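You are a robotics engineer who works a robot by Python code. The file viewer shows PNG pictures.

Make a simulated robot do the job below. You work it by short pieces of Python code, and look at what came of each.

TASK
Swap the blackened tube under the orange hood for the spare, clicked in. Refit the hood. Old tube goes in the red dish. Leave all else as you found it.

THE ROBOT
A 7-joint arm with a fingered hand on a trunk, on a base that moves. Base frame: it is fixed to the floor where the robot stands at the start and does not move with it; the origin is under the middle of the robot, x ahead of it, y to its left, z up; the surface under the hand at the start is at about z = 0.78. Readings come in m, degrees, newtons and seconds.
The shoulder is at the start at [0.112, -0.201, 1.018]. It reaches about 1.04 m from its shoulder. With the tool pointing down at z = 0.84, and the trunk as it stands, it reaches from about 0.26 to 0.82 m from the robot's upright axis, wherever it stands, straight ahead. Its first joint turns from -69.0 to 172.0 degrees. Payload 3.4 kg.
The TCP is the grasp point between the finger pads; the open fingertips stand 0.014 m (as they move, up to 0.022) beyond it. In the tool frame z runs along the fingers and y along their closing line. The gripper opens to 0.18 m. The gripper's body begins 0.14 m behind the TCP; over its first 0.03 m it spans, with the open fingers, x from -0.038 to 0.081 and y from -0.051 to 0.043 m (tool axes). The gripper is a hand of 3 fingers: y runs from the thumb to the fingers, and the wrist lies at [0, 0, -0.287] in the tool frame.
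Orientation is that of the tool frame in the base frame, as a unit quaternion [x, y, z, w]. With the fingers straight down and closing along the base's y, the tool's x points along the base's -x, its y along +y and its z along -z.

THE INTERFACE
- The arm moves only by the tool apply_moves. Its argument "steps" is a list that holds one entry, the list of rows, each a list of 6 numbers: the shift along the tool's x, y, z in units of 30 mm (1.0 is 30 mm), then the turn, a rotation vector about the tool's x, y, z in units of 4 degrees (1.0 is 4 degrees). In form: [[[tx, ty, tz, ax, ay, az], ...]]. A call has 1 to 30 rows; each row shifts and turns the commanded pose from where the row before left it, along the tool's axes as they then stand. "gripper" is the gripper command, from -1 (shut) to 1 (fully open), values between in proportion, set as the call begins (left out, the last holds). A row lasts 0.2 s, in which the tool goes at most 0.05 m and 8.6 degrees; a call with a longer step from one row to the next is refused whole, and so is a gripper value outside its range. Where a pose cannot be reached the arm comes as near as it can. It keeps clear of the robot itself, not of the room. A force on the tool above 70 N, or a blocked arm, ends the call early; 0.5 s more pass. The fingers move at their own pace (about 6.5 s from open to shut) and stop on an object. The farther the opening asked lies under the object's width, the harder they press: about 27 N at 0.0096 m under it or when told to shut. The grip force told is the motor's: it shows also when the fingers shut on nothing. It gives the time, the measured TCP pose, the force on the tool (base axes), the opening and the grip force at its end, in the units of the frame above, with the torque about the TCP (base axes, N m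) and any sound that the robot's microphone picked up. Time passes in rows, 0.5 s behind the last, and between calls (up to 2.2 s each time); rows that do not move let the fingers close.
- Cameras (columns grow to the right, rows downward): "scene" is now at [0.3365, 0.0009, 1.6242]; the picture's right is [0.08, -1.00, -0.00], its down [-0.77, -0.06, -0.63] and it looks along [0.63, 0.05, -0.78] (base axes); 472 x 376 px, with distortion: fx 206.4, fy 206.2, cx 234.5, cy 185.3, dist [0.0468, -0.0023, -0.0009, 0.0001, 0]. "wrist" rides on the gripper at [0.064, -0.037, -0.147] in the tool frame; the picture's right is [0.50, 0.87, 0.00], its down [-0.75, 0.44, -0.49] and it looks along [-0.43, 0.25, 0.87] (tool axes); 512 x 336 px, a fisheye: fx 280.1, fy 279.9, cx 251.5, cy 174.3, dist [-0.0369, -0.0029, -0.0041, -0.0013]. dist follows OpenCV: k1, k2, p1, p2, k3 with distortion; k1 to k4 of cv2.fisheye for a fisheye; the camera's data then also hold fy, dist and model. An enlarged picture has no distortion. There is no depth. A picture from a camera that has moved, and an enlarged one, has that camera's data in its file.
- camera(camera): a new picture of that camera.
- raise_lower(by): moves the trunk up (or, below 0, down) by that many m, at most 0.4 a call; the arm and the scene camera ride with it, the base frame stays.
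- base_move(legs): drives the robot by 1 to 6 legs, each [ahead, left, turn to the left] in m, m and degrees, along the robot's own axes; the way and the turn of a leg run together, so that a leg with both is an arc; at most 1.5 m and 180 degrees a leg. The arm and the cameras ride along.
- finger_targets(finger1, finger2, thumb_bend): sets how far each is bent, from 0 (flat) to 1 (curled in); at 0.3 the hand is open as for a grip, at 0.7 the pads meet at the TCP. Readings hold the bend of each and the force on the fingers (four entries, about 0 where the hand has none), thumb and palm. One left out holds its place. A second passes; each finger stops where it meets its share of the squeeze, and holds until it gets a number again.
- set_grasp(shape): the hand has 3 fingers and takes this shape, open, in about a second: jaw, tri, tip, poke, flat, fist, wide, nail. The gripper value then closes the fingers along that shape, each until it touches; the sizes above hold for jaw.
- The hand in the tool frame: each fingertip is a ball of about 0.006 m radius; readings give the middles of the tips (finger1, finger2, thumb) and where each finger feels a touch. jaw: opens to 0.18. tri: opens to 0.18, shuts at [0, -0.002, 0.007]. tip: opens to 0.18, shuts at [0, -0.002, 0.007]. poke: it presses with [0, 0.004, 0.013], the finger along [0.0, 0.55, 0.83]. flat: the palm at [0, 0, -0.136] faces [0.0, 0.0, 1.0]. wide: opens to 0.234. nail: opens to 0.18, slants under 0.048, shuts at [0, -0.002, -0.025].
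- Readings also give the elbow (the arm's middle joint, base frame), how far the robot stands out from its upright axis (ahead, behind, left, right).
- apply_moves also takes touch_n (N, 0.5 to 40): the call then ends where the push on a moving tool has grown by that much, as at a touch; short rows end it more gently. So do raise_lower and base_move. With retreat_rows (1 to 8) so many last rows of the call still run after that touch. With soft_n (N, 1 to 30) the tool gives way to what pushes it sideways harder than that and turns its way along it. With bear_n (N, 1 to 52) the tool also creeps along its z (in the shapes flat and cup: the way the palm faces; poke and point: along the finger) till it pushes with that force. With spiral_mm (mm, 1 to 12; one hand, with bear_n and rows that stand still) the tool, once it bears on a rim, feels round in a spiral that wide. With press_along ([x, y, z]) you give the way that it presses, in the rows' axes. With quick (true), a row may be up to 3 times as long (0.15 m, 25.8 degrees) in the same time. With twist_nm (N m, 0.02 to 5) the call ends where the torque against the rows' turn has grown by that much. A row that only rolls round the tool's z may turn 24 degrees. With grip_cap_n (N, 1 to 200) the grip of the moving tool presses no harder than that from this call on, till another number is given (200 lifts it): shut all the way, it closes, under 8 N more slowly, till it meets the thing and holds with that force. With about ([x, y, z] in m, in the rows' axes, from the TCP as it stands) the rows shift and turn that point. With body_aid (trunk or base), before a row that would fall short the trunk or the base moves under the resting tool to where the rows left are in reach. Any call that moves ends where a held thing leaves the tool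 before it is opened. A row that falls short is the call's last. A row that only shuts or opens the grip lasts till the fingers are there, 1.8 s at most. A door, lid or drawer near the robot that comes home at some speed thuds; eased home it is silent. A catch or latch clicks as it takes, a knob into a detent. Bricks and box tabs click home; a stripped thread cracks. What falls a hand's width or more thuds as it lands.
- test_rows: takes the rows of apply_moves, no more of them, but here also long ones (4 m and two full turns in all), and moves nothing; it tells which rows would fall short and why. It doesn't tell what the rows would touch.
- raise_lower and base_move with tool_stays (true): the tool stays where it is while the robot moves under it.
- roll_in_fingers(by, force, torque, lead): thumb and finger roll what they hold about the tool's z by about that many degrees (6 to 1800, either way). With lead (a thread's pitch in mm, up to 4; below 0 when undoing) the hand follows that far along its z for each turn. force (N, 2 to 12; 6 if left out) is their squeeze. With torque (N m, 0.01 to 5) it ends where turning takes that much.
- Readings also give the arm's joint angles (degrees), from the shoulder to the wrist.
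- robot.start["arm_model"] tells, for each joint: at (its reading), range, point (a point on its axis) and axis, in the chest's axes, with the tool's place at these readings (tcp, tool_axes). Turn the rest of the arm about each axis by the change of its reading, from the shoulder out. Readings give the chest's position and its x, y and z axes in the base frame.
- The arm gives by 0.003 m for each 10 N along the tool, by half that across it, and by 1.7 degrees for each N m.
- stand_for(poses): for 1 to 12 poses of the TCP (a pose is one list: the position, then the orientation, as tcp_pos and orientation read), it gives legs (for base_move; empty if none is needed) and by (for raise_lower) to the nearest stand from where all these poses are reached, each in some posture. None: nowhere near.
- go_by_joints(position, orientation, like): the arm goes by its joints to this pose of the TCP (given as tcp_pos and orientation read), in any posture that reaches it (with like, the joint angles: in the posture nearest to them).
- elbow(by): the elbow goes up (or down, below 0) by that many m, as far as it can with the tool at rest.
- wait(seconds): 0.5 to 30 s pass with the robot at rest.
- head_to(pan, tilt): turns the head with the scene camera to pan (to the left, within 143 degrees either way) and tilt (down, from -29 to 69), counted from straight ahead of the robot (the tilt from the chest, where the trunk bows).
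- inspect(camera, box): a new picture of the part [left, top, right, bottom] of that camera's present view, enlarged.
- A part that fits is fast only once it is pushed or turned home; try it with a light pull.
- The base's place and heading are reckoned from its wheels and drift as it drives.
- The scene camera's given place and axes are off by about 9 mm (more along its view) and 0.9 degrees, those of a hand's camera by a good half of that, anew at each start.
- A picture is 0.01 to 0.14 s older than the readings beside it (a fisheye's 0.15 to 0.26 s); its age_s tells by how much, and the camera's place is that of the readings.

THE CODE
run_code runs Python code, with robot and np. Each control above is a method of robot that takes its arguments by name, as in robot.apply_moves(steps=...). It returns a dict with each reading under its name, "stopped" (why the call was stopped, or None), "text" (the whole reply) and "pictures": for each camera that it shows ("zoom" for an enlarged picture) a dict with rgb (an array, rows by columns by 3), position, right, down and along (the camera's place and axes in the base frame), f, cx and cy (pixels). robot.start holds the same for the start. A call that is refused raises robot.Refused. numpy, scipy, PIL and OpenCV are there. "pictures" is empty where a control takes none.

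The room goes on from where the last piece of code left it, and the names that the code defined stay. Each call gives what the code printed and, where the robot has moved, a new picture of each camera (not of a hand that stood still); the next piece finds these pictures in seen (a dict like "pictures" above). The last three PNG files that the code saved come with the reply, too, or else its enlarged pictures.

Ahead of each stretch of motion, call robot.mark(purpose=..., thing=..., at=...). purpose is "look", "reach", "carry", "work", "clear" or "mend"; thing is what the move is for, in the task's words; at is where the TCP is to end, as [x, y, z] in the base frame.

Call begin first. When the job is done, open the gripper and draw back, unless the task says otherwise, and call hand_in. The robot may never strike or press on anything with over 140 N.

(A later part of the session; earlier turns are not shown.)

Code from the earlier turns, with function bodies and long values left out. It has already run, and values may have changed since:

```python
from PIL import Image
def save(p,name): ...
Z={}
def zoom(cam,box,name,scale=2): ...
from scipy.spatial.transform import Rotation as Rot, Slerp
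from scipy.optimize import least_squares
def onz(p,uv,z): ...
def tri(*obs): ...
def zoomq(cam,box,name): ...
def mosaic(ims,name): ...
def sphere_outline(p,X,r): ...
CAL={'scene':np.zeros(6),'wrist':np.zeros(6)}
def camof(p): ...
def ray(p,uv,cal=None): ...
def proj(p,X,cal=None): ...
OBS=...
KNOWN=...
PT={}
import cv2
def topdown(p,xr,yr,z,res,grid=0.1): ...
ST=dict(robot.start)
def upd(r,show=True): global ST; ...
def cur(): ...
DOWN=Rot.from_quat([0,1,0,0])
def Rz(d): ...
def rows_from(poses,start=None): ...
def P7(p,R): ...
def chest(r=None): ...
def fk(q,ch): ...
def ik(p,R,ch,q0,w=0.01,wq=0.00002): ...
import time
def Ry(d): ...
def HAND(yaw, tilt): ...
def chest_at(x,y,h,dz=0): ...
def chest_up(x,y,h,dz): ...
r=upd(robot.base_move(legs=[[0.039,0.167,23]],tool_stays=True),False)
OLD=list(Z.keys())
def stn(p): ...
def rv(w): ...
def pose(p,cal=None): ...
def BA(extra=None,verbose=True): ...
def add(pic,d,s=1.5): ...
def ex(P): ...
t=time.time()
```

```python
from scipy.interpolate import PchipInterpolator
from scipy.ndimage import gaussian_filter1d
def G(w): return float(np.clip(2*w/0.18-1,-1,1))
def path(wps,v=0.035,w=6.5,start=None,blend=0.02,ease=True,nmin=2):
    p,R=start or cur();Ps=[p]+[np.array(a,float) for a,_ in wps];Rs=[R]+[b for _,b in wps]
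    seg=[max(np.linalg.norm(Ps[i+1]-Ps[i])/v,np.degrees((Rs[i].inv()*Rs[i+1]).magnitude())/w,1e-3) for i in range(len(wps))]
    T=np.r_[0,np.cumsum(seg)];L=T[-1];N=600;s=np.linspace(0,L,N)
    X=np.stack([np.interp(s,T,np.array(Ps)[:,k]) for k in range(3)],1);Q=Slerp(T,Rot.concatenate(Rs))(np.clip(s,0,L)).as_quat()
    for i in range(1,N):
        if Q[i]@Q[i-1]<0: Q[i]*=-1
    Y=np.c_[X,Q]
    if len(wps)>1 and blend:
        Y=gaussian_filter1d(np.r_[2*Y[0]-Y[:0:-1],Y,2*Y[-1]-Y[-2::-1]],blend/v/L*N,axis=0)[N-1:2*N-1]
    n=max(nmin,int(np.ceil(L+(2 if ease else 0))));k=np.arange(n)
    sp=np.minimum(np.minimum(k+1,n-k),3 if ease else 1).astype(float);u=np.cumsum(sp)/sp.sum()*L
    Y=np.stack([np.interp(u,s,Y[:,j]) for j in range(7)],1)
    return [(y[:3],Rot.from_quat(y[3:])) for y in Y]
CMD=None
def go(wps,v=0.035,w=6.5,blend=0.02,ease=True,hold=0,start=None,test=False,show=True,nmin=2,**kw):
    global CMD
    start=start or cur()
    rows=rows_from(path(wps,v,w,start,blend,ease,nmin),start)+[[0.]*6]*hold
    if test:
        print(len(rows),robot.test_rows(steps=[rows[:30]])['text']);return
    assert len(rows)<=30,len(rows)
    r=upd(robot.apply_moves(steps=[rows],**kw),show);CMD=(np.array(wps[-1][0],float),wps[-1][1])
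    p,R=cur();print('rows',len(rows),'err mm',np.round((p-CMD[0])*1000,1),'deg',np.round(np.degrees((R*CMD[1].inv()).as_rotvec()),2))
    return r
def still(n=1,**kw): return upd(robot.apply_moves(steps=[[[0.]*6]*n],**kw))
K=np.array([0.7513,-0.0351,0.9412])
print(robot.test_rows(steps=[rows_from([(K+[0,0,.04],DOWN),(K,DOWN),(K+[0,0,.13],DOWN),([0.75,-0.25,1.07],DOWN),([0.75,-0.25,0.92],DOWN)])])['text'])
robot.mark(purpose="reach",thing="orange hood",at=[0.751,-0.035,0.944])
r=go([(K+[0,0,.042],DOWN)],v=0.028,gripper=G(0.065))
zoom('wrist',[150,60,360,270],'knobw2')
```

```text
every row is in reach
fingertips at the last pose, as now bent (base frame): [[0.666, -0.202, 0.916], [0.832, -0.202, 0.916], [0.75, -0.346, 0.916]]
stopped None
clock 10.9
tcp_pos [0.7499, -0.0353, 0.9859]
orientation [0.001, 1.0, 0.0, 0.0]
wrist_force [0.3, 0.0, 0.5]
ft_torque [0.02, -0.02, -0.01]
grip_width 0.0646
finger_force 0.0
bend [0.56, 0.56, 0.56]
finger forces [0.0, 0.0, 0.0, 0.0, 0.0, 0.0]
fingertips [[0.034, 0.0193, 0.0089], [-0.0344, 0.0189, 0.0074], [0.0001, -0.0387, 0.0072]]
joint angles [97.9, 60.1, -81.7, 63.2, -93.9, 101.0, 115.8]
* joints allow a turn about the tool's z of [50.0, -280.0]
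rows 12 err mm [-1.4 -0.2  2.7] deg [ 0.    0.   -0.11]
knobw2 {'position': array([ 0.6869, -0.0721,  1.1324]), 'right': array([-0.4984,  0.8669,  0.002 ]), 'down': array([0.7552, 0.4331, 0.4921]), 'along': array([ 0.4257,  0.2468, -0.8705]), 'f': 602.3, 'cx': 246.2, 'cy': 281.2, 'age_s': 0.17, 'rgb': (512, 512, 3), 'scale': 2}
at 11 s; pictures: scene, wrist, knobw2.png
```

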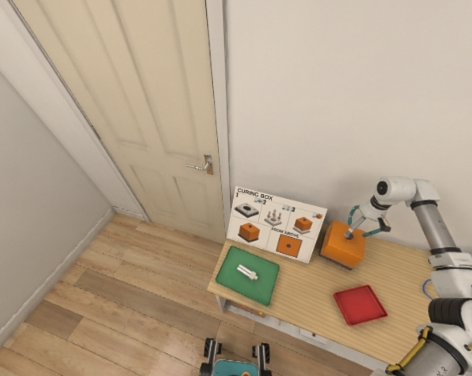

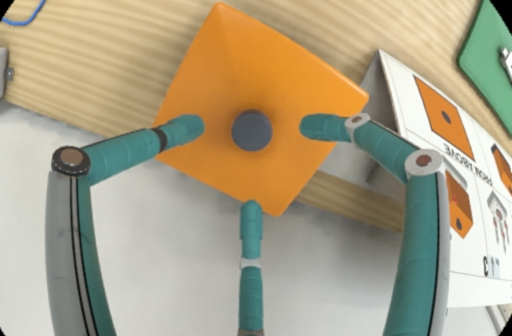

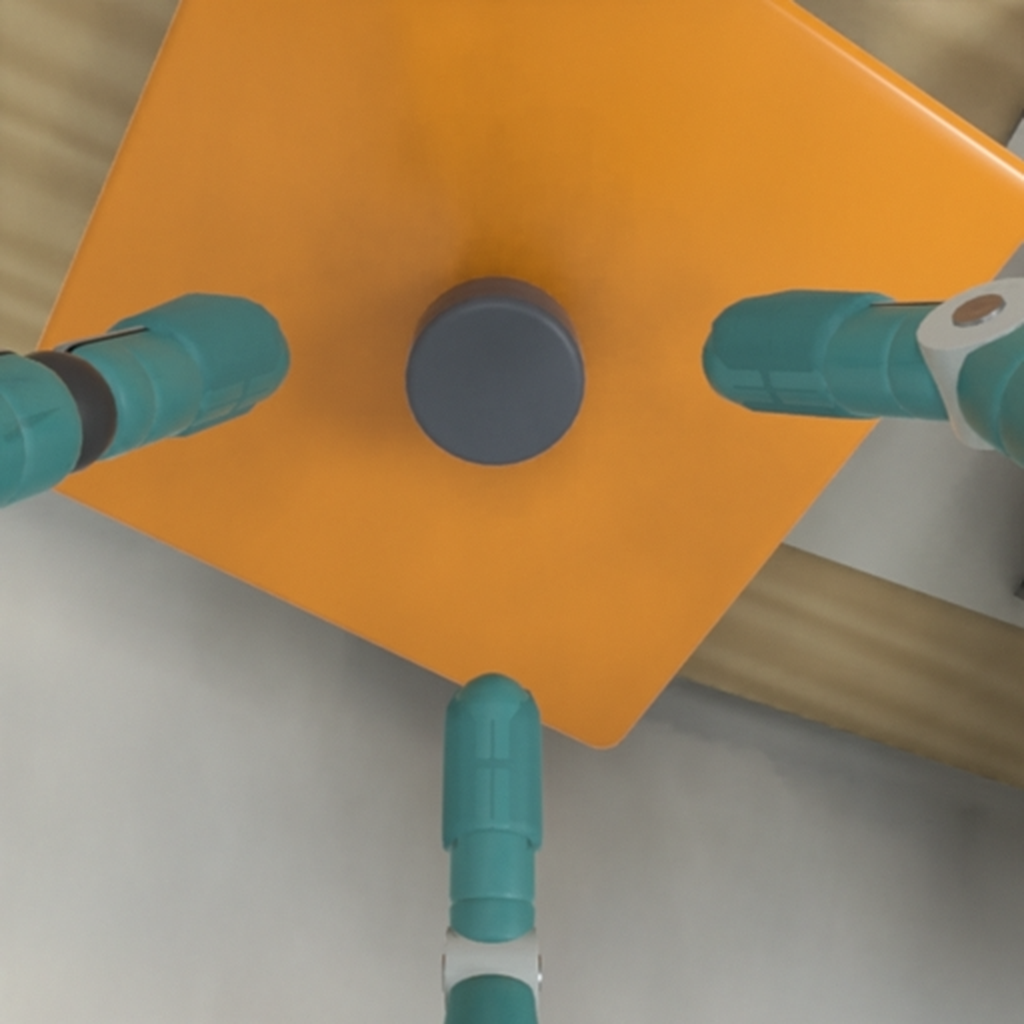

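```python
zoom('wrist',[365,40,512,190],'cardw2')
zoom('wrist',[130,0,390,230],'hoodw2')
zoom('scene',[320,185,410,275],'hands2')
print(robot.camera(camera='wrist')['text'])
for n in ['knob']: print(proj(Z['knobw2'],PT[n]))
for n in ['c0','c1','c2','c3','c4','c5']: print(n,proj(Z['cardw2'],PT[n]))
p,R=cur()
for t in ST['fingertips']: print(proj(Z['knobw2'],p+R.apply(t)))
```

```text
cardw2 {'position': array([ 0.6869, -0.0721,  1.1324]), 'right': array([-0.4984,  0.8669,  0.002 ]), 'down': array([0.7552, 0.4331, 0.4921]), 'along': array([ 0.4257,  0.2468, -0.8705]), 'f': 371.1, 'cx': -160.7, 'cy': 412.8, 'age_s': 0.17, 'rgb': (512, 512, 3), 'scale': 2}
hoodw2 {'position': array([ 0.6869, -0.0721,  1.1324]), 'right': array([-0.4984,  0.8669,  0.002 ]), 'down': array([0.7552, 0.4331, 0.4921]), 'along': array([ 0.4257,  0.2468, -0.8705]), 'f': 417.5, 'cx': 234.9, 'cy': 383.6, 'age_s': 0.17, 'rgb': (512, 512, 3), 'scale': 2}
hands2 {'position': array([0.1199, 0.2095, 1.8149]), 'right': array([ 0.4605, -0.8876, -0.0061]), 'down': array([-0.6899, -0.3536, -0.6317]), 'along': array([ 0.5585,  0.2951, -0.7752]), 'f': 875.3, 'cx': -303.6, 'cy': 0.9, 'age_s': 0.036, 'rgb': (376, 472, 3), 'scale': 2}
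taken
[492.298 382.85 ]
c0 [322.7896 633.9088]
c1 [469.6978 782.4551]
c2 [245.3397 685.6885]
c3 [193.2383 501.4124]
c4 [384.2105 592.4907]
c5 [ 94.0031 447.9168]
[750.4675 332.9545]
[489.1353 699.3112]
[242.8139 337.4623]
at 11 s; pictures: cardw2.png, hoodw2.png, hands2.png
```

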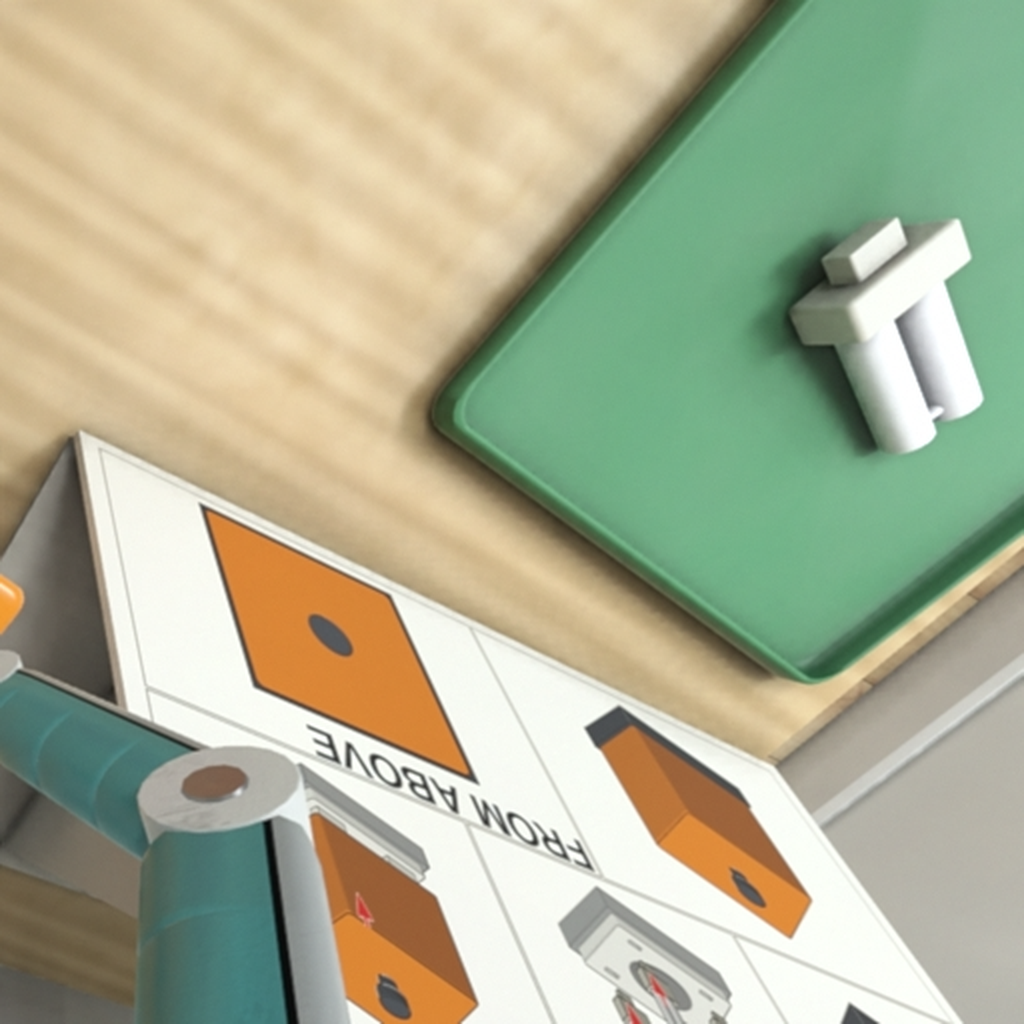

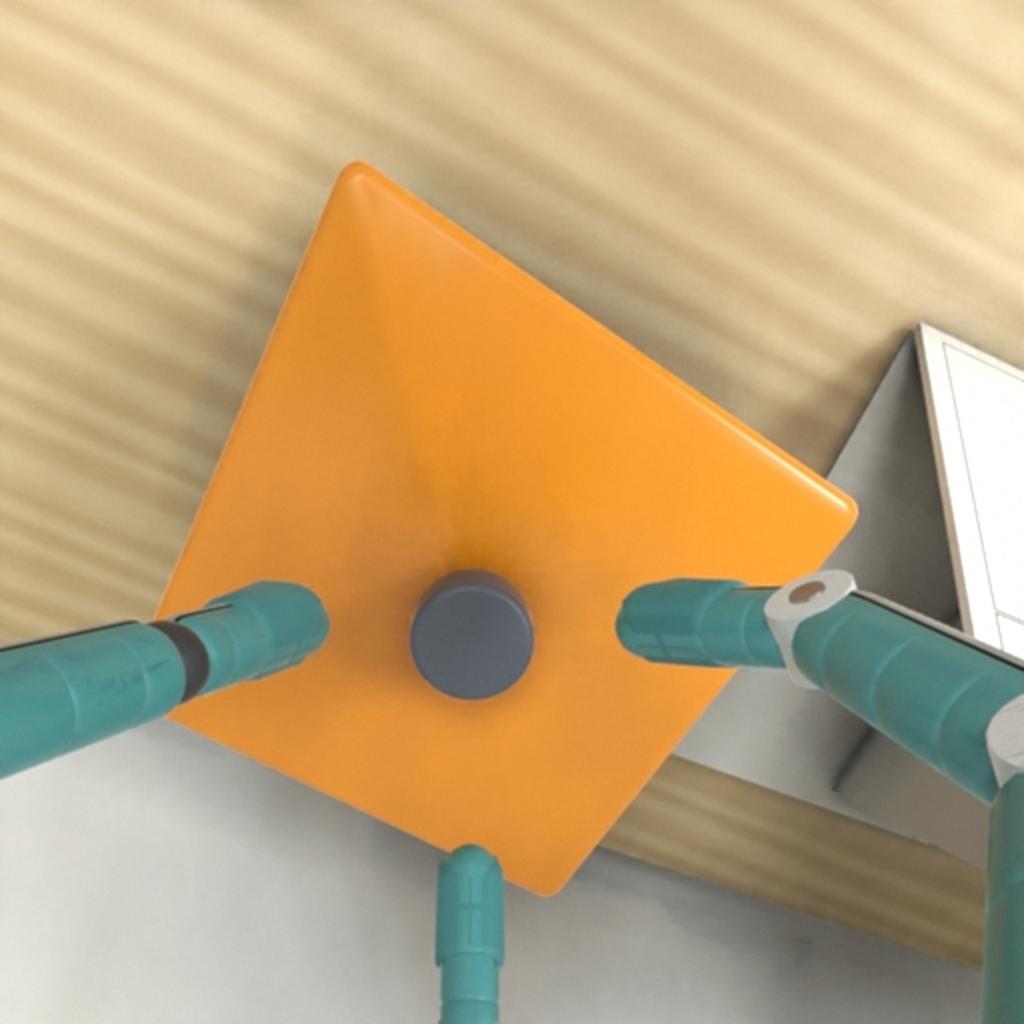

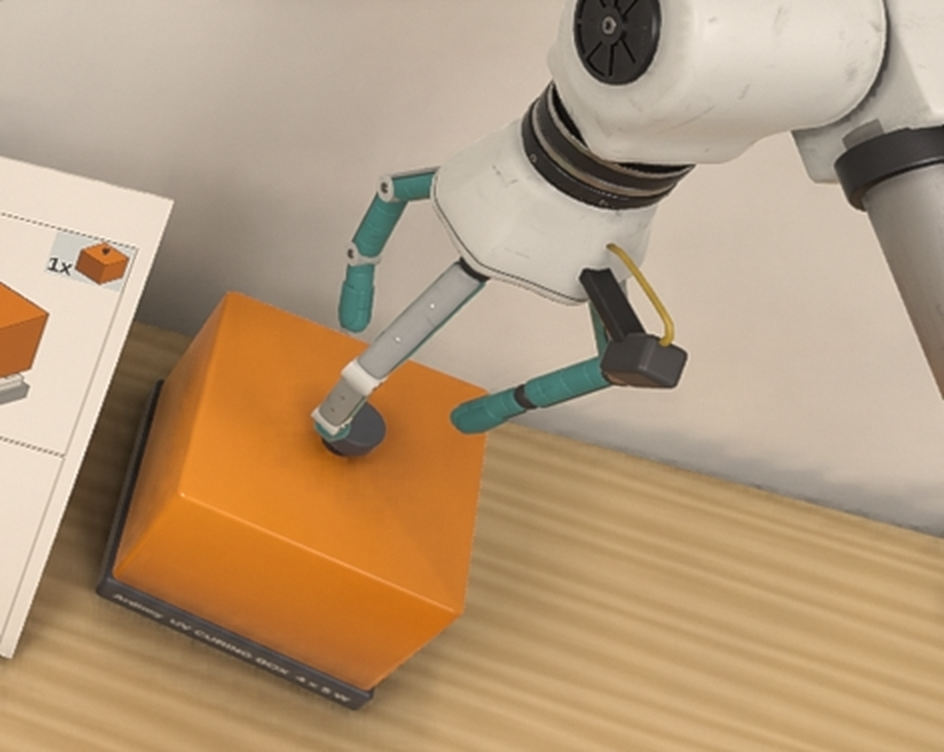

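```python
add('knobw2',{'knob':(495.5,381.5,1.5)})
add('cardw2',{'c0':(331,635.5),'c1':(478,784),'c2':(253,687),'c3':(200,503),'c4':(391,594),'c5':(100,449),'c6':(359,892),'c7':(597,888)})
add('spare',{'sp1':(612,268,3),'sp2':(720,288,3),'sp3':(638,517,3),'sp4':(529,491,3)})
add('cardw2',{'sp1':(865,342,3),'sp2':(844,305,3),'sp3':(957,221,3),'sp4':(970,258,3)})
BA(ex)
def knuckle(pic,uv,dirv,off=0.008):
    p,R=cur();o,d=ray(pic,uv);o=R.inv().apply(o-p);d=R.inv().apply(d)
    dirv=np.array(dirv);n=np.cross([0,0,1],dirv);n=n*np.sign(n@o)
    X=o+d*(off-n@o)/(n@d);return np.array([X@dirv,X[2]])
print(knuckle(Z['cardw2'],(216,783),[.866,.5,0],0.0095),knuckle(Z['hoodw2'],(807,591),[.866,.5,0]))
print(np.linalg.norm(onz(Z['knobw2'],(406,381),PT['knob'][2])-onz(Z['knobw2'],(585,381),PT['knob'][2])))
```

```text
cost 18.746642322220403 [-0.0034 -0.0033  0.0148  0.0189 -0.     -0.0026] [ 0.0002 -0.0014  0.0015 -0.0108 -0.0017 -0.0062] [-0.0014 -0.0041 -0.002 ] sd [0.0023 0.0025 0.0019 0.0034 0.0027 0.0027 0.0007 0.0007 0.0008 0.0025
 0.0028 0.0022 0.0008 0.0015 0.002 ]
knob [ 0.7502 -0.0352  0.9435] [0.0008 0.0006 0.0011] [[0.4, 0.1], [-0.2, -1.2], [-0.2, -0.1], [2.0, 0.1], [0.8, 0.7]]
topBR [ 0.8202 -0.1059  0.9186] [0.0019 0.0009 0.0016] [[-3.9, 1.4], [-0.6, -0.1], [-2.0, 0.3], [0.2, 0.1]]
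topBL [0.8204 0.0354 0.9187] [0.0018 0.0011 0.0016] [[0.3, 1.8], [0.2, -0.2], [-1.5, 0.4], [-1.2, -1.0]]
botFR [ 0.6803 -0.1061  0.8065] [0.0018 0.001  0.0024] [[0.3, -2.1], [0.5, -0.3], [0.5, -1.7]]
botFL [0.6801 0.0353 0.8063] [0.0016 0.0012 0.0023] [[1.4, -0.9], [0.6, 0.5], [0.4, 0.8], [-0.4, 1.4]]
c0 [0.6291 0.1863 0.8423] [0.0009 0.001  0.0013] [[0.1, -0.1], [0.2, 0.1], [0.7, -0.2], [0.3, -0.5], [-0.8, -0.5]]
c1 [0.6463 0.2414 0.887 ] [0.001  0.0011 0.0012] [[-0.5, 0.9], [-0.1, 0.2], [-0.5, -0.3], [1.2, -0.4], [0.3, 0.9]]
c2 [0.6627 0.1391 0.887 ] [0.0009 0.0009 0.0012] [[-0.1, 0.1], [-0.2, -0.0], [0.3, 0.1], [-0.0, 0.2], [-0.3, 0.0]]
c3 [0.6118 0.1311 0.7978] [0.001  0.001  0.0014] [[-0.8, -0.7], [-0.2, -0.3], [0.1, -0.1], [-0.5, 0.1], [-0.8, -1.2]]
c4 [0.5952 0.2332 0.7977] [0.0011 0.0012 0.0014] [[0.2, 0.3], [0.3, 0.4], [0.1, 0.4], [0.5, -0.4], [-0.1, -0.3]]
c5 [0.6171 0.0831 0.7924] [0.0009 0.001  0.0013] [[-1.0, -0.4], [-0.5, 0.1], [0.2, 0.0], [-0.1, 0.4], [-0.8, -1.1]]
c6 [0.6954 0.1624 0.9511] [0.0008 0.0009 0.0011] [[0.9, -0.0], [0.4, -0.2], [0.9, 0.6], [-0.7, 0.2], [-0.7, 0.0]]
c7 [0.6533 0.2845 0.9121] [0.001  0.0012 0.0013] [[0.6, -0.7], [0.1, 0.3], [-0.5, 0.0], [-2.3, 0.2], [0.4, -1.0]]
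lid [ 0.6205 -0.4564  0.7887] [0.0024 0.0036 0.0048] [[-0.1, -0.1], [-0.0, -0.2]]
dish1 [ 0.4463 -0.1277  0.8007] [0.0023 0.0018 0.0177] [[0.5, 2.3], [-1.2, 4.2]]
dish2 [ 0.5322 -0.0544  0.8056] [0.0036 0.0024 0.011 ] [[0.5, -1.2], [1.9, -1.7]]
sp1 [0.4526 0.2958 0.8029] [0.0013 0.0015 0.0019] [[0.1, 0.1], [0.1, 0.4]]
sp2 [0.4512 0.2778 0.8026] [0.0012 0.0015 0.0018] [[1.0, 1.1], [1.0, 3.6]]
sp3 [0.4205 0.2806 0.8031] [0.0013 0.0015 0.0018] [[-0.4, -0.4], [-0.4, -1.2]]
sp4 [0.4224 0.2986 0.8026] [0.0013 0.0015 0.0019] [[0.2, 0.2], [0.2, 0.7]]
[ 0.0655 -0.0793] [ 0.0587 -0.0299]
0.02949132943331878
at 11 s; pictures: none, as the robot has not moved
```

```python
CAMT=np.array([0.064,-0.037,-0.147])
K=PT['knob'].copy()
start=(np.array([0.7506,-0.0352,0.9855]),cur()[1])
r=go([([K[0],K[1],0.943],DOWN)],v=0.02,start=start,gripper=G(0.05))
r=still(2,gripper=-1)
print(r['text'])
zoom('wrist',[190,110,320,240],'knobw3',1)
```

```text
stopped None
clock 12.5
tcp_pos [0.7511, -0.0347, 0.9445]
orientation [0.001, 1.0, 0.0, 0.0]
wrist_force [0.4, 0.0, -0.5]
ft_torque [0.02, 0.02, 0.04]
grip_width 0.0499
finger_force 0.0
bend [0.59, 0.59, 0.59]
finger forces [0.0, 0.0, 0.0, 0.1, 0.0, 0.1]
fingertips [[0.0275, 0.0153, 0.0067], [-0.0265, 0.0151, 0.0063], [-0.0007, -0.0306, 0.0074]]
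joint angles [93.9, 60.9, -82.0, 64.6, -93.8, 96.8, 116.3]
* joints allow a turn about the tool's z of [50.0, -280.0]
rows 5 err mm [0.9 0.5 1.5] deg [ 0.    0.   -0.11]
stopped None
clock 14.4
tcp_pos [0.7505, -0.0358, 0.9441]
orientation [0.001, 1.0, 0.0, -0.001]
wrist_force [0.5, -1.9, 0.1]
ft_torque [0.02, -0.01, 0.01]
grip_width 0.0265
finger_force 18.9
bend [0.65, 0.66, 0.64]
finger forces [16.9, 16.5, 0.0, 0.1, 17.8, 0.1]
fingertips [[0.0165, 0.0093, 0.007], [-0.0147, 0.0085, 0.0058], [-0.0002, -0.0183, 0.0056]]
joint angles [93.8, 60.9, -82.0, 64.5, -93.8, 96.8, 116.2]
* mean force [0.17, -0.43, 0.09]
* touch [[0.0128, 0.0078, 0.0069], [-0.0116, 0.007, 0.0069], [-0.0004, -0.0148, 0.0066]]
* joints allow a turn about the tool's z of [50.0, -280.0]
clock: 14.4
tcp_pos: [0.7505, -0.0358, 0.9441]
orientation: [0.001, 1.0, 0.0, -0.001]
wrist_force: [0.5, -1.9, 0.1]
mean force: [0.17, -0.43, 0.09]
ft_torque: [0.02, -0.01, 0.01]
grip_width: 0.0265
finger_force: 18.9
shape: jaw
bend: [0.65, 0.66, 0.64]
finger forces: [16.9, 16.5, 0.0, 0.1, 17.8, 0.1]
fingertips: [[0.0165, 0.0093, 0.007], [-0.0147, 0.0085, 0.0058], [-0.0002, -0.0183, 0.0056]]
touch: [[0.0128, 0.0078, 0.0069], [-0.0116, 0.007, 0.0069], [-0.0004, -0.0148, 0.0066]]
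joint angles: [93.8, 60.9, -82.0, 64.5, -93.8, 96.8, 116.2]
elbow: [0.4445, -0.2168, 1.1961]
joints allow a turn about the tool's z of: [50.0, -280.0]
trunk travel left (down, up): [-0.3, 0.242]
robot x, y, heading: [0.0033, 0.1639, 22.7]
stands out: [0.68, 0.28, 0.256, 0.608]
chest position: [0.0306, 0.1685, 1.1942]
chest axes: [[0.9191, 0.3868, -0.0756], [-0.3874, 0.9219, 0.0062], [0.0721, 0.0236, 0.9971]]
head pan, tilt: [4.6, 50.7]
knobw3 {'position': array([ 0.6855, -0.0724,  1.09  ]), 'right': array([-0.4984,  0.8669,  0.0013]), 'down': array([0.7547, 0.4332, 0.4926]), 'along': array([ 0.4265,  0.2465, -0.8702]), 'f': 1055.8, 'cx': 241.5, 'cy': 252.7, 'age_s': 0.187, 'rgb': (512, 512, 3), 'scale': 1}
at 14 s; pictures: scene, wrist, knobw3.png
```

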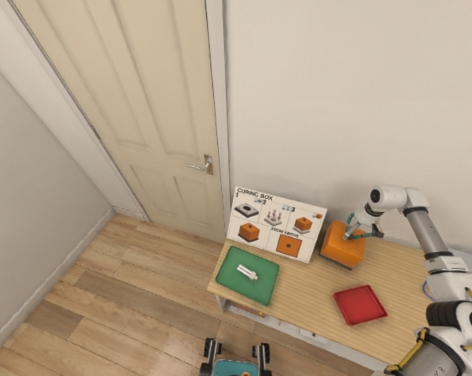

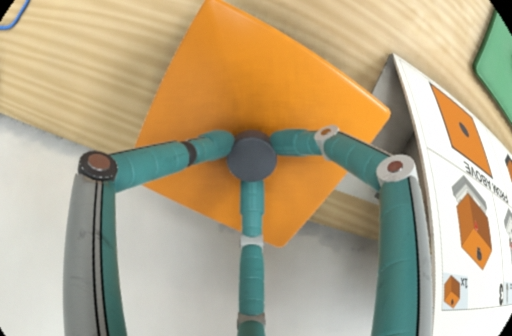

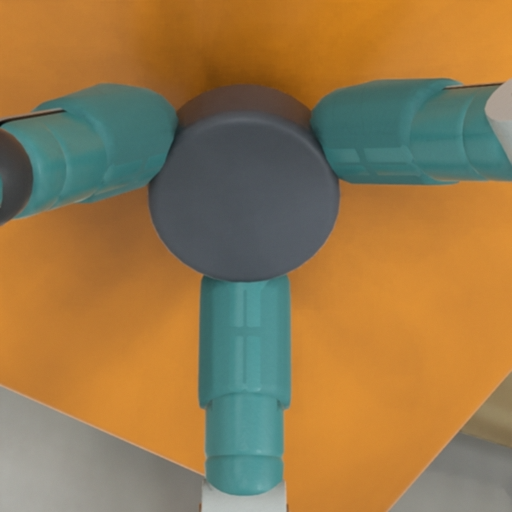

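```python
zoomq('wrist',[120,0,400,260],'hood_ref');zoomq('scene',[310,205,380,280],'hood_refS')
HOODGRASP=(np.array([0.7503,-0.0355,0.9437]),cur()[1]);HOODJ=ST['joint angles']
robot.mark(purpose="carry",thing="orange hood",at=[0.755,-0.255,0.92])
r=go([(CMD[0]+[0,0,0.125],DOWN)],v=0.018,start=CMD)
zoom('scene',[305,190,395,280],'lifted')
zoomq('wrist',[120,0,400,260],'hood_up')
mosaic([Image.fromarray(Z[k]['rgb']) for k in ['hood_ref','hood_up']],'cmp.png')
```

```text
stopped None
clock 16.9
tcp_pos [0.7504, -0.0332, 1.0693]
orientation [0.001, 1.0, 0.0, -0.001]
wrist_force [-0.4, -0.6, -2.9]
ft_torque [-0.03, 0.0, -0.03]
grip_width 0.027
finger_force 26.7
bend [0.65, 0.66, 0.64]
finger forces [25.6, 24.1, 0.0, 0.1, 24.5, 0.0]
fingertips [[0.0163, 0.0101, 0.0069], [-0.0147, 0.0085, 0.0058], [-0.0003, -0.0174, 0.0058]]
joint angles [105.0, 57.1, -79.2, 58.7, -95.7, 109.9, 114.0]
* touch [[0.0129, 0.0079, 0.0069], [-0.0108, 0.0082, 0.0069], [0.0006, -0.0138, 0.0057]]
* joints allow a turn about the tool's z of [60.0, -280.0]
rows 9 err mm [0.2 2.  1.3] deg [ 0.    0.11 -0.11]
lifted {'position': array([0.1208, 0.2092, 1.8148]), 'right': array([ 0.4604, -0.8877, -0.0064]), 'down': array([-0.6903, -0.3535, -0.6314]), 'along': array([ 0.5582,  0.2951, -0.7755]), 'f': 873.7, 'cx': -242.4, 'cy': -19.9, 'age_s': 0.04, 'rgb': (376, 472, 3), 'scale': 2}
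at 17 s; pictures: scene, wrist, lifted.png, cmp.png
```

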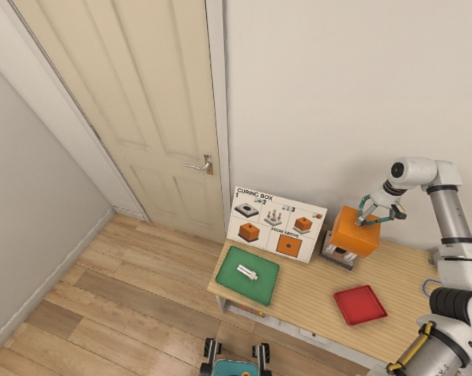

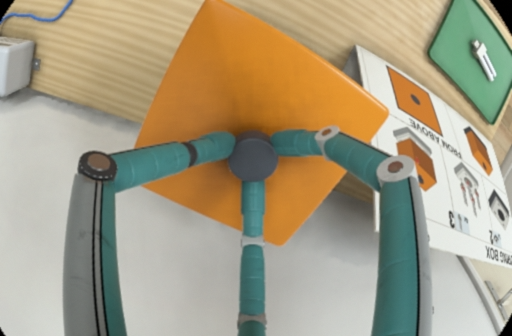

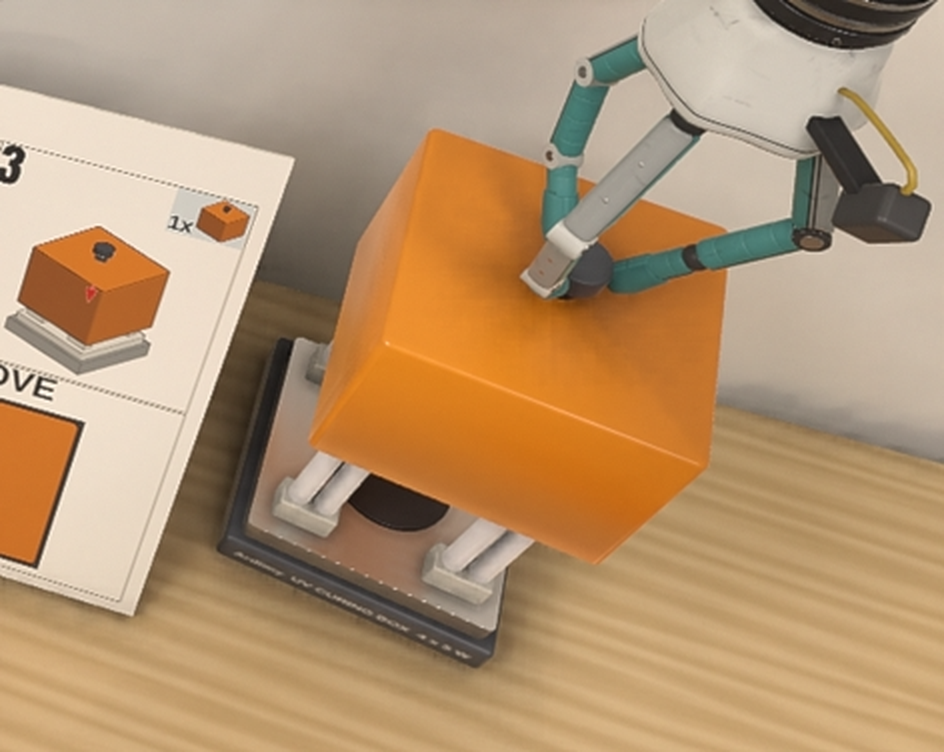

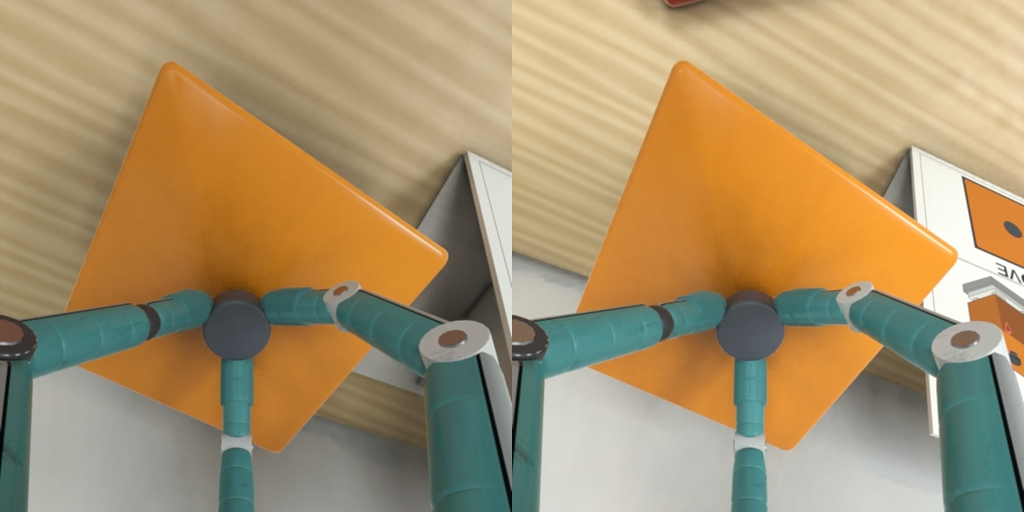

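```python
HP=np.array([0.750,-0.268])
wps=[([0.750,-0.225,1.068],DOWN),([*HP,1.03],DOWN),([*HP,0.932],DOWN)]
go(wps,start=CMD,test=True)
r=go(wps,v=0.028,start=CMD,show=False);print(r['stopped'],r['wrist_force'])
r=go([([*HP,0.912],DOWN)],v=0.002,ease=False,start=CMD,touch_n=2.5)
print(r['text'])
```

```text
12 every row is in reach
fingertips at the last pose, as now bent (base frame): [[0.735, -0.258, 0.926], [0.765, -0.259, 0.927], [0.751, -0.285, 0.927]]
rows 15 err mm [2.4 0.8 0.3] deg [-0.23 -0.11 -0.11]
None [-0.3, 0.2, -3.1]
stopped stopped in row 11: the force on the tool changed by as much as was asked; the commanded pose now lies on the row's line, as far along as the tool got
clock 23.9
tcp_pos [0.7514, -0.2659, 0.9179]
orientation [0.0, 1.0, -0.001, 0.0]
wrist_force [-0.6, 1.2, -1.5]
ft_torque [0.06, -0.02, 0.0]
grip_width 0.0278
finger_force 26.6
bend [0.65, 0.66, 0.64]
finger forces [28.5, 25.5, 0.0, 0.1, 24.2, 0.0]
fingertips [[0.0159, 0.0086, 0.0054], [-0.0147, 0.0085, 0.0058], [-0.0003, -0.0186, 0.0065]]
joint angles [90.8, 73.2, -81.0, 48.6, -95.1, 93.5, 87.9]
* touch [[0.0137, 0.008, 0.0059], [-0.0116, 0.0081, 0.0056], [-0.0005, -0.0156, 0.0068]]
* joints allow a turn about the tool's z of [80.0, -250.0]
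* stopped in row 11 the force on the tool changed by as much as was asked; the commanded pose now lies on the row's line, as far along as the tool got
rows 11 err mm [1.4 2.1 5.9] deg [-0.11  0.    0.  ]
clock: 23.9
tcp_pos: [0.7514, -0.2659, 0.9179]
orientation: [0.0, 1.0, -0.001, 0.0]
wrist_force: [-0.6, 1.2, -1.5]
ft_torque: [0.06, -0.02, 0.0]
grip_width: 0.0278
finger_force: 26.6
shape: jaw
bend: [0.65, 0.66, 0.64]
finger forces: [28.5, 25.5, 0.0, 0.1, 24.2, 0.0]
fingertips: [[0.0159, 0.0086, 0.0054], [-0.0147, 0.0085, 0.0058], [-0.0003, -0.0186, 0.0065]]
touch: [[0.0137, 0.008, 0.0059], [-0.0116, 0.0081, 0.0056], [-0.0005, -0.0156, 0.0068]]
joint angles: [90.8, 73.2, -81.0, 48.6, -95.1, 93.5, 87.9]
elbow: [0.3885, -0.2828, 1.1905]
joints allow a turn about the tool's z of: [80.0, -250.0]
trunk travel left (down, up): [-0.303, 0.24]
robot x, y, heading: [0.0033, 0.1639, 22.7]
stands out: [0.591, 0.281, 0.256, 0.795]
chest position: [0.0284, 0.1663, 1.1958]
chest axes: [[0.9193, 0.3869, -0.0726], [-0.3874, 0.9219, 0.0072], [0.0697, 0.0215, 0.9973]]
head pan, tilt: [4.6, 50.7]
stopped in row 11: the force on the tool changed by as much as was asked; the commanded pose now lies on the row's line, as far along as the tool got
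at 24 s; pictures: scene, wrist
```

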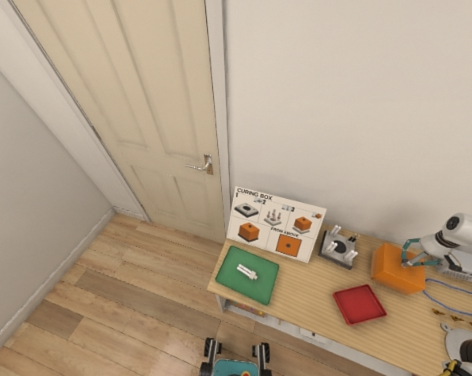

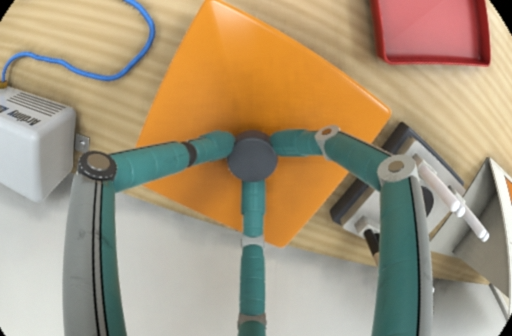

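```python
HOODPARK=cur()
zoomq('wrist',[120,0,400,260],'hood_park')
zoom('scene',[316,220,374,274],'box3')
zoom('wrist',[325,110,505,300],'boxw3')
zoomq('wrist',[360,0,505,80],'dishw3')
```

```text
box3 {'position': array([0.118 , 0.2059, 1.8178]), 'right': array([ 0.4604, -0.8877, -0.0075]), 'down': array([-0.69  , -0.3526, -0.6321]), 'along': array([ 0.5585,  0.2962, -0.7748]), 'f': 1452.7, 'cx': -527.6, 'cy': -240.0, 'age_s': 0.045, 'rgb': (376, 472, 3), 'scale': 2}
boxw3 {'position': array([ 0.6884, -0.3038,  1.0669]), 'right': array([-0.5016,  0.8651, -0.0032]), 'down': array([0.7521, 0.4378, 0.4926]), 'along': array([ 0.4276,  0.2447, -0.8702]), 'f': 376.9, 'cx': -102.2, 'cy': 171.8, 'age_s': 0.179, 'rgb': (512, 512, 3), 'scale': 2}
at 24 s; pictures: box3.png, boxw3.png
```

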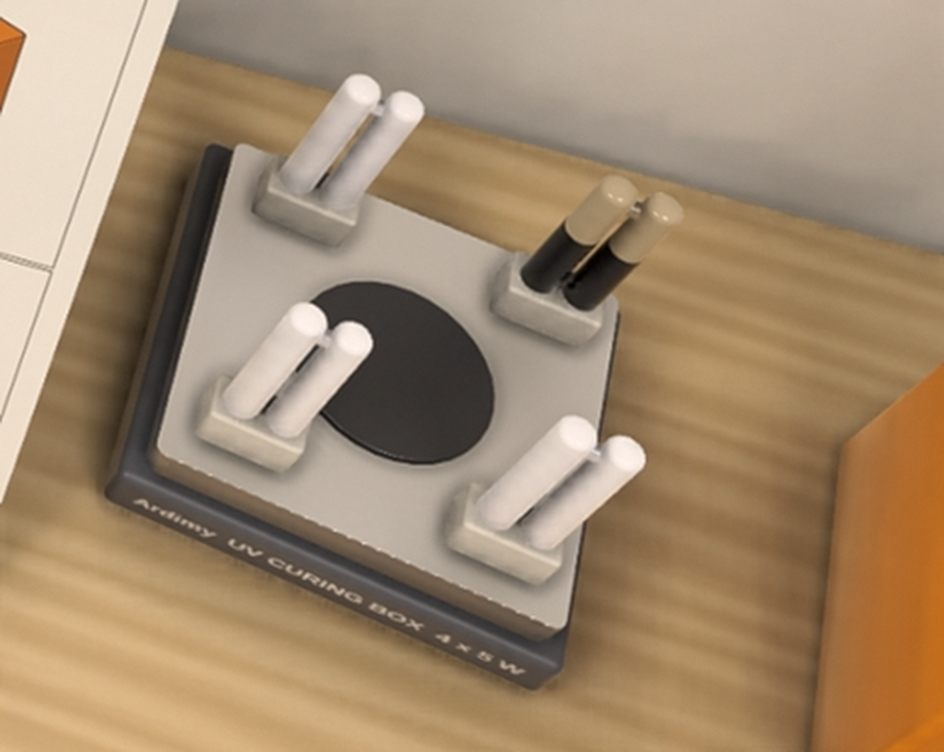

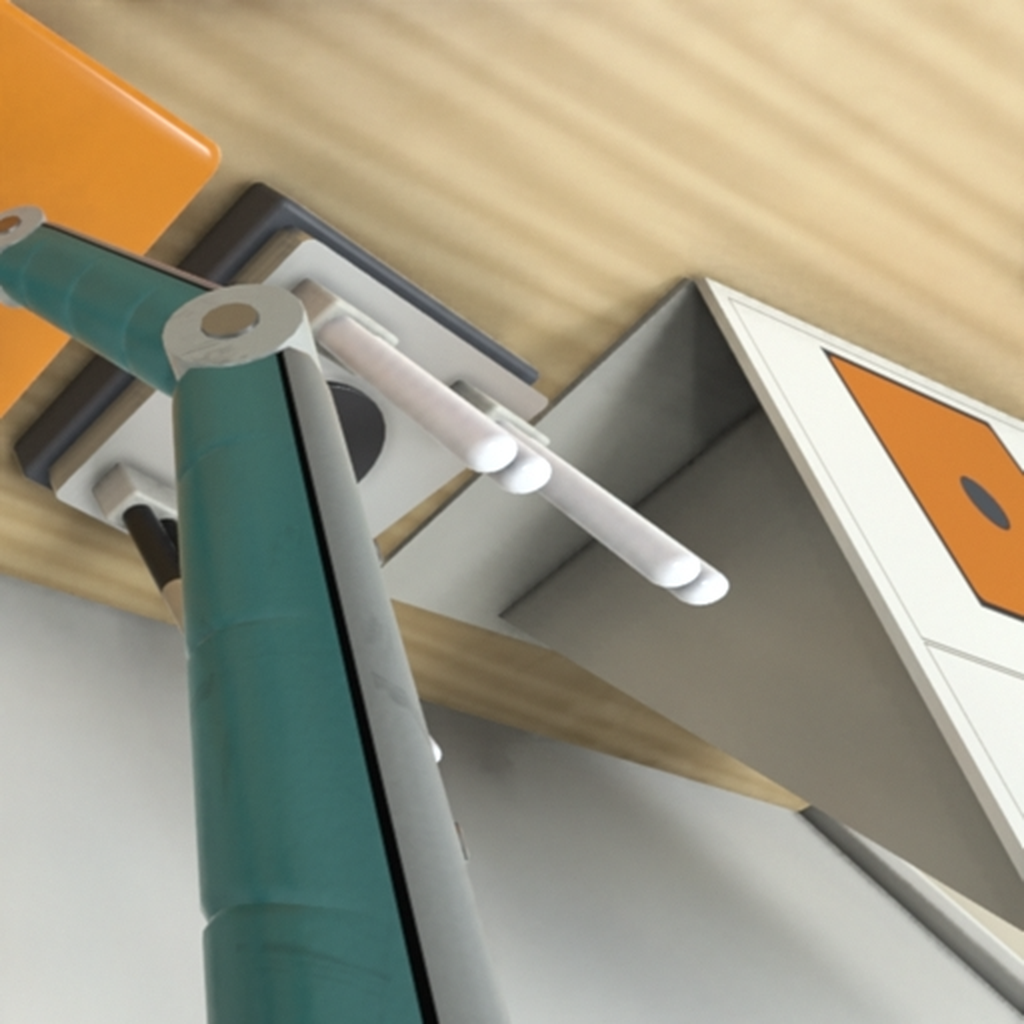

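```python
add('box3',{'FRr':(624,452,2),'FRl':(577,433,2),'FLr':(352,338,2),'FLl':(307,319,2),'deckFR':(563,626,3),'deckFL':(159,450,3)})
add('boxw3',{'FRr':(494,453,2),'FRl':(527,474,2),'FLr':(678,572,2),'FLl':(706,589,2),'deckFR':(309,239,3),'deckFL':(546,402,3),'c0':(986,503,2),'c3':(821,348,2),'c2':(980,603,2),'c5':(727,297,2)})
BA(ex,verbose=['FRr','FRl','FLr','FLl','deckFR','deckFL','c0','c5','knob','sp1','sp2','sp3','sp4'])
B=Z['box3'];zt=PT['FRr'][2];zd=PT['deckFR'][2]
for n,uv in dict(BRl=(618,191),BRr=(663,209),BLl=(361,89),BLr=(404,106)).items(): print(n,onz(B,uv,zt))
for n,uv in dict(dBL=(238,144),dBR=(617,300),b1=(493,304),b2=(580,345),f1=(449,543),f2=(538,584)).items(): print(n,onz(B,uv,zd))
```

```text
cost 20.01703168663736 [-0.0036 -0.0028  0.0148  0.0194  0.0003 -0.0028] [ 0.0003 -0.0014  0.0015 -0.0107 -0.0023 -0.0065] [-0.0014 -0.0041 -0.002 ] sd [0.0022 0.0024 0.0018 0.0033 0.0025 0.0023 0.0006 0.0007 0.0008 0.0024
 0.0023 0.0018 0.0007 0.0015 0.002 ]
knob [ 0.7502 -0.0353  0.9436] [0.0008 0.0006 0.0011] [[0.4, -0.0], [-0.2, -1.2], [-0.2, -0.1], [2.0, 0.0], [0.8, 0.6]]
c0 [0.6291 0.1861 0.8424] [0.0009 0.0009 0.0012] [[0.2, 0.0], [0.3, 0.3], [0.8, -0.0], [0.4, -0.4], [-0.5, -0.6], [-0.8, -0.2]]
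c5 [0.6173 0.0831 0.7921] [0.0009 0.0009 0.0012] [[-1.2, -0.4], [-0.7, -0.1], [0.0, -0.1], [-0.3, 0.4], [-1.2, -0.8], [0.8, -0.1]]
sp1 [0.4527 0.2957 0.8028] [0.0012 0.0014 0.0018] [[0.1, 0.1], [0.1, 0.4]]
sp2 [0.4513 0.2776 0.8024] [0.0012 0.0014 0.0018] [[1.0, 1.1], [1.0, 3.7]]
sp3 [0.4206 0.2805 0.8029] [0.0012 0.0014 0.0018] [[-0.4, -0.4], [-0.4, -1.2]]
sp4 [0.4225 0.2985 0.8024] [0.0012 0.0014 0.0018] [[0.2, 0.2], [0.2, 0.7]]
FRr [ 0.703  -0.0836  0.9062] [0.0008 0.0015 0.0013] [[-0.1, 0.4], [-0.1, 0.3]]
FRl [ 0.703  -0.0695  0.906 ] [0.0008 0.0015 0.0013] [[-0.0, 0.1], [-0.0, 0.1]]
FLr [0.7031 0.0004 0.9065] [0.0008 0.0015 0.0012] [[0.1, -0.7], [0.1, -0.6]]
FLl [0.703  0.0147 0.9065] [0.0008 0.0015 0.0012] [[0.0, -0.2], [0.1, -0.2]]
deckFR [ 0.6851 -0.1021  0.8196] [0.001  0.0016 0.002 ] [[-0.0, 0.5], [-0.0, 0.5]]
deckFL [0.6851 0.0318 0.8189] [0.0011 0.0018 0.0017] [[0.0, -0.3], [0.1, -0.3]]
BRl [ 0.7989 -0.0699  0.9062]
BRr [ 0.7988 -0.0842  0.9062]
BLl [0.7991 0.0145 0.9062]
BLr [0.7991 0.0001 0.9062]
dBL [0.8184 0.0321 0.8196]
dBR [ 0.8175 -0.1026  0.8196]
b1 [ 0.7953 -0.0631  0.8196]
b2 [ 0.7932 -0.0931  0.8196]
f1 [ 0.697  -0.0634  0.8196]
f2 [ 0.6962 -0.0925  0.8196]
at 24 s; pictures: none, as the robot has not moved
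```

```python
print(knuckle(Z['boxw3'],(230,320),[.866,.5,0],0.0095),knuckle(Z['boxw3'],(10,223),[.866,.5,0]))
RI=HAND(0,45)
wps=[([*HOODPARK[0][:2],0.955],DOWN),([0.765,-0.19,0.975],HAND(0,20)),([0.790,-0.056,0.952],RI)]
go(wps+[([0.792,-0.06,0.835],RI)],test=True)
robot.mark(purpose="clear",thing="orange hood",at=[0.751,-0.266,0.955])
r=still(1,gripper=G(0.05))
zoomq('wrist',[120,0,400,260],'hood_rel')
robot.mark(purpose="reach",thing="blackened tube",at=[0.792,-0.061,0.835])
r=go(wps,v=0.028,w=5,blend=0.012)
```

```text
[ 0.0567 -0.0764] [ 0.0436 -0.0281]
14 every row is in reach
fingertips at the last pose, as now bent (base frame): [[0.784, -0.052, 0.821], [0.805, -0.052, 0.842], [0.795, -0.079, 0.832]]
stopped None
clock 25.2
tcp_pos [0.7511, -0.2662, 0.9197]
orientation [0.0, 1.0, -0.002, 0.001]
wrist_force [-0.3, -0.6, -0.2]
ft_torque [0.01, 0.0, 0.0]
grip_width 0.0497
finger_force 0.0
bend [0.59, 0.59, 0.59]
finger forces [0.0, 0.0, 0.0, 0.0, 0.0, 0.0]
fingertips [[0.0268, 0.0162, 0.0077], [-0.0272, 0.0163, 0.0067], [0.0, -0.0312, 0.0065]]
joint angles [90.8, 73.4, -81.0, 48.9, -95.1, 93.4, 88.1]
* mean force [0.47, 0.03, -0.32]
* joints allow a turn about the tool's z of [80.0, -250.0]
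stopped None
clock 29.1
tcp_pos [0.7894, -0.0562, 0.953]
orientation [-0.003, 0.925, 0.005, 0.381]
wrist_force [0.6, -0.6, -0.2]
ft_torque [0.01, -0.02, 0.02]
grip_width 0.0496
finger_force 0.1
bend [0.59, 0.59, 0.59]
finger forces [0.0, 0.0, 0.0, 0.0, 0.1, 0.0]
fingertips [[0.0268, 0.0162, 0.0077], [-0.0272, 0.0163, 0.0067], [0.0, -0.0312, 0.0065]]
joint angles [84.0, 82.1, -78.5, 103.7, -125.2, 60.7, 142.5]
* joints allow a turn about the tool's z of [30.0, -310.0]
rows 13 err mm [-0.6 -0.2  1. ] deg [0.4  0.23 0.54]
at 29 s; pictures: scene, wrist, 083_zoom.png
```

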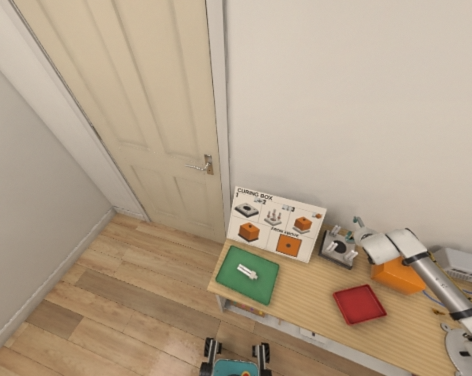

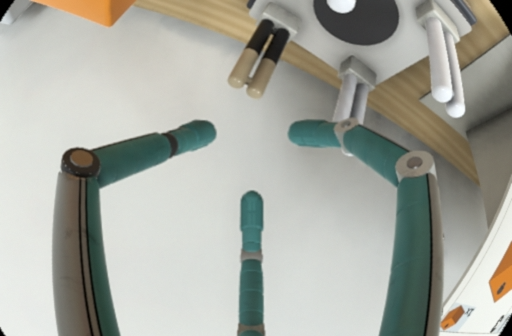

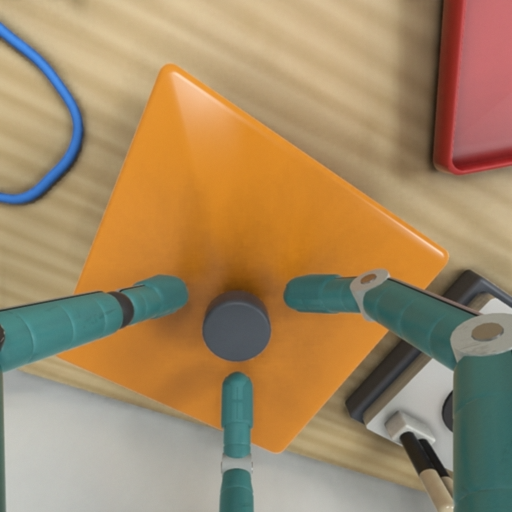

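```python
r=upd(robot.finger_targets(finger1=0.685,finger2=0.685,thumb_bend=0.51))
zoom('wrist',[205,0,325,110],'oldw4')
zoom('wrist',[300,0,480,150],'boxw4')
```

```text
stopped None
clock 30.0
tcp_pos [0.7893, -0.0565, 0.9528]
orientation [-0.003, 0.925, 0.005, 0.381]
wrist_force [0.1, 0.4, -0.4]
ft_torque [-0.02, 0.06, 0.03]
grip_width 0.0404
finger_force 0.0
bend [0.68, 0.68, 0.51]
finger forces [0.0, 0.1, 0.0, 0.0, 0.1, 0.0]
fingertips [[0.0103, 0.006, 0.007], [-0.0085, 0.0058, 0.0077], [-0.0007, -0.0496, 0.0066]]
joint angles [83.9, 82.1, -78.5, 103.7, -125.2, 60.7, 142.5]
* mean force [0.03, -0.06, -0.02]
oldw4 {'position': array([ 0.6406, -0.0956,  1.0112]), 'right': array([-0.3609,  0.8653, -0.348 ]), 'down': array([0.1852, 0.4322, 0.8826]), 'along': array([ 0.914 ,  0.254 , -0.3161]), 'f': 977.0, 'cx': 196.3, 'cy': 740.6, 'age_s': 0.173, 'rgb': (512, 512, 3), 'scale': 2}
boxw4 {'position': array([ 0.6406, -0.0956,  1.0112]), 'right': array([-0.3609,  0.8653, -0.348 ]), 'down': array([0.1852, 0.4322, 0.8826]), 'along': array([ 0.914 ,  0.254 , -0.3161]), 'f': 381.3, 'cx': -67.1, 'cy': 493.5, 'age_s': 0.173, 'rgb': (512, 512, 3), 'scale': 2}
at 30 s; pictures: scene, wrist, oldw4.png, boxw4.png
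```

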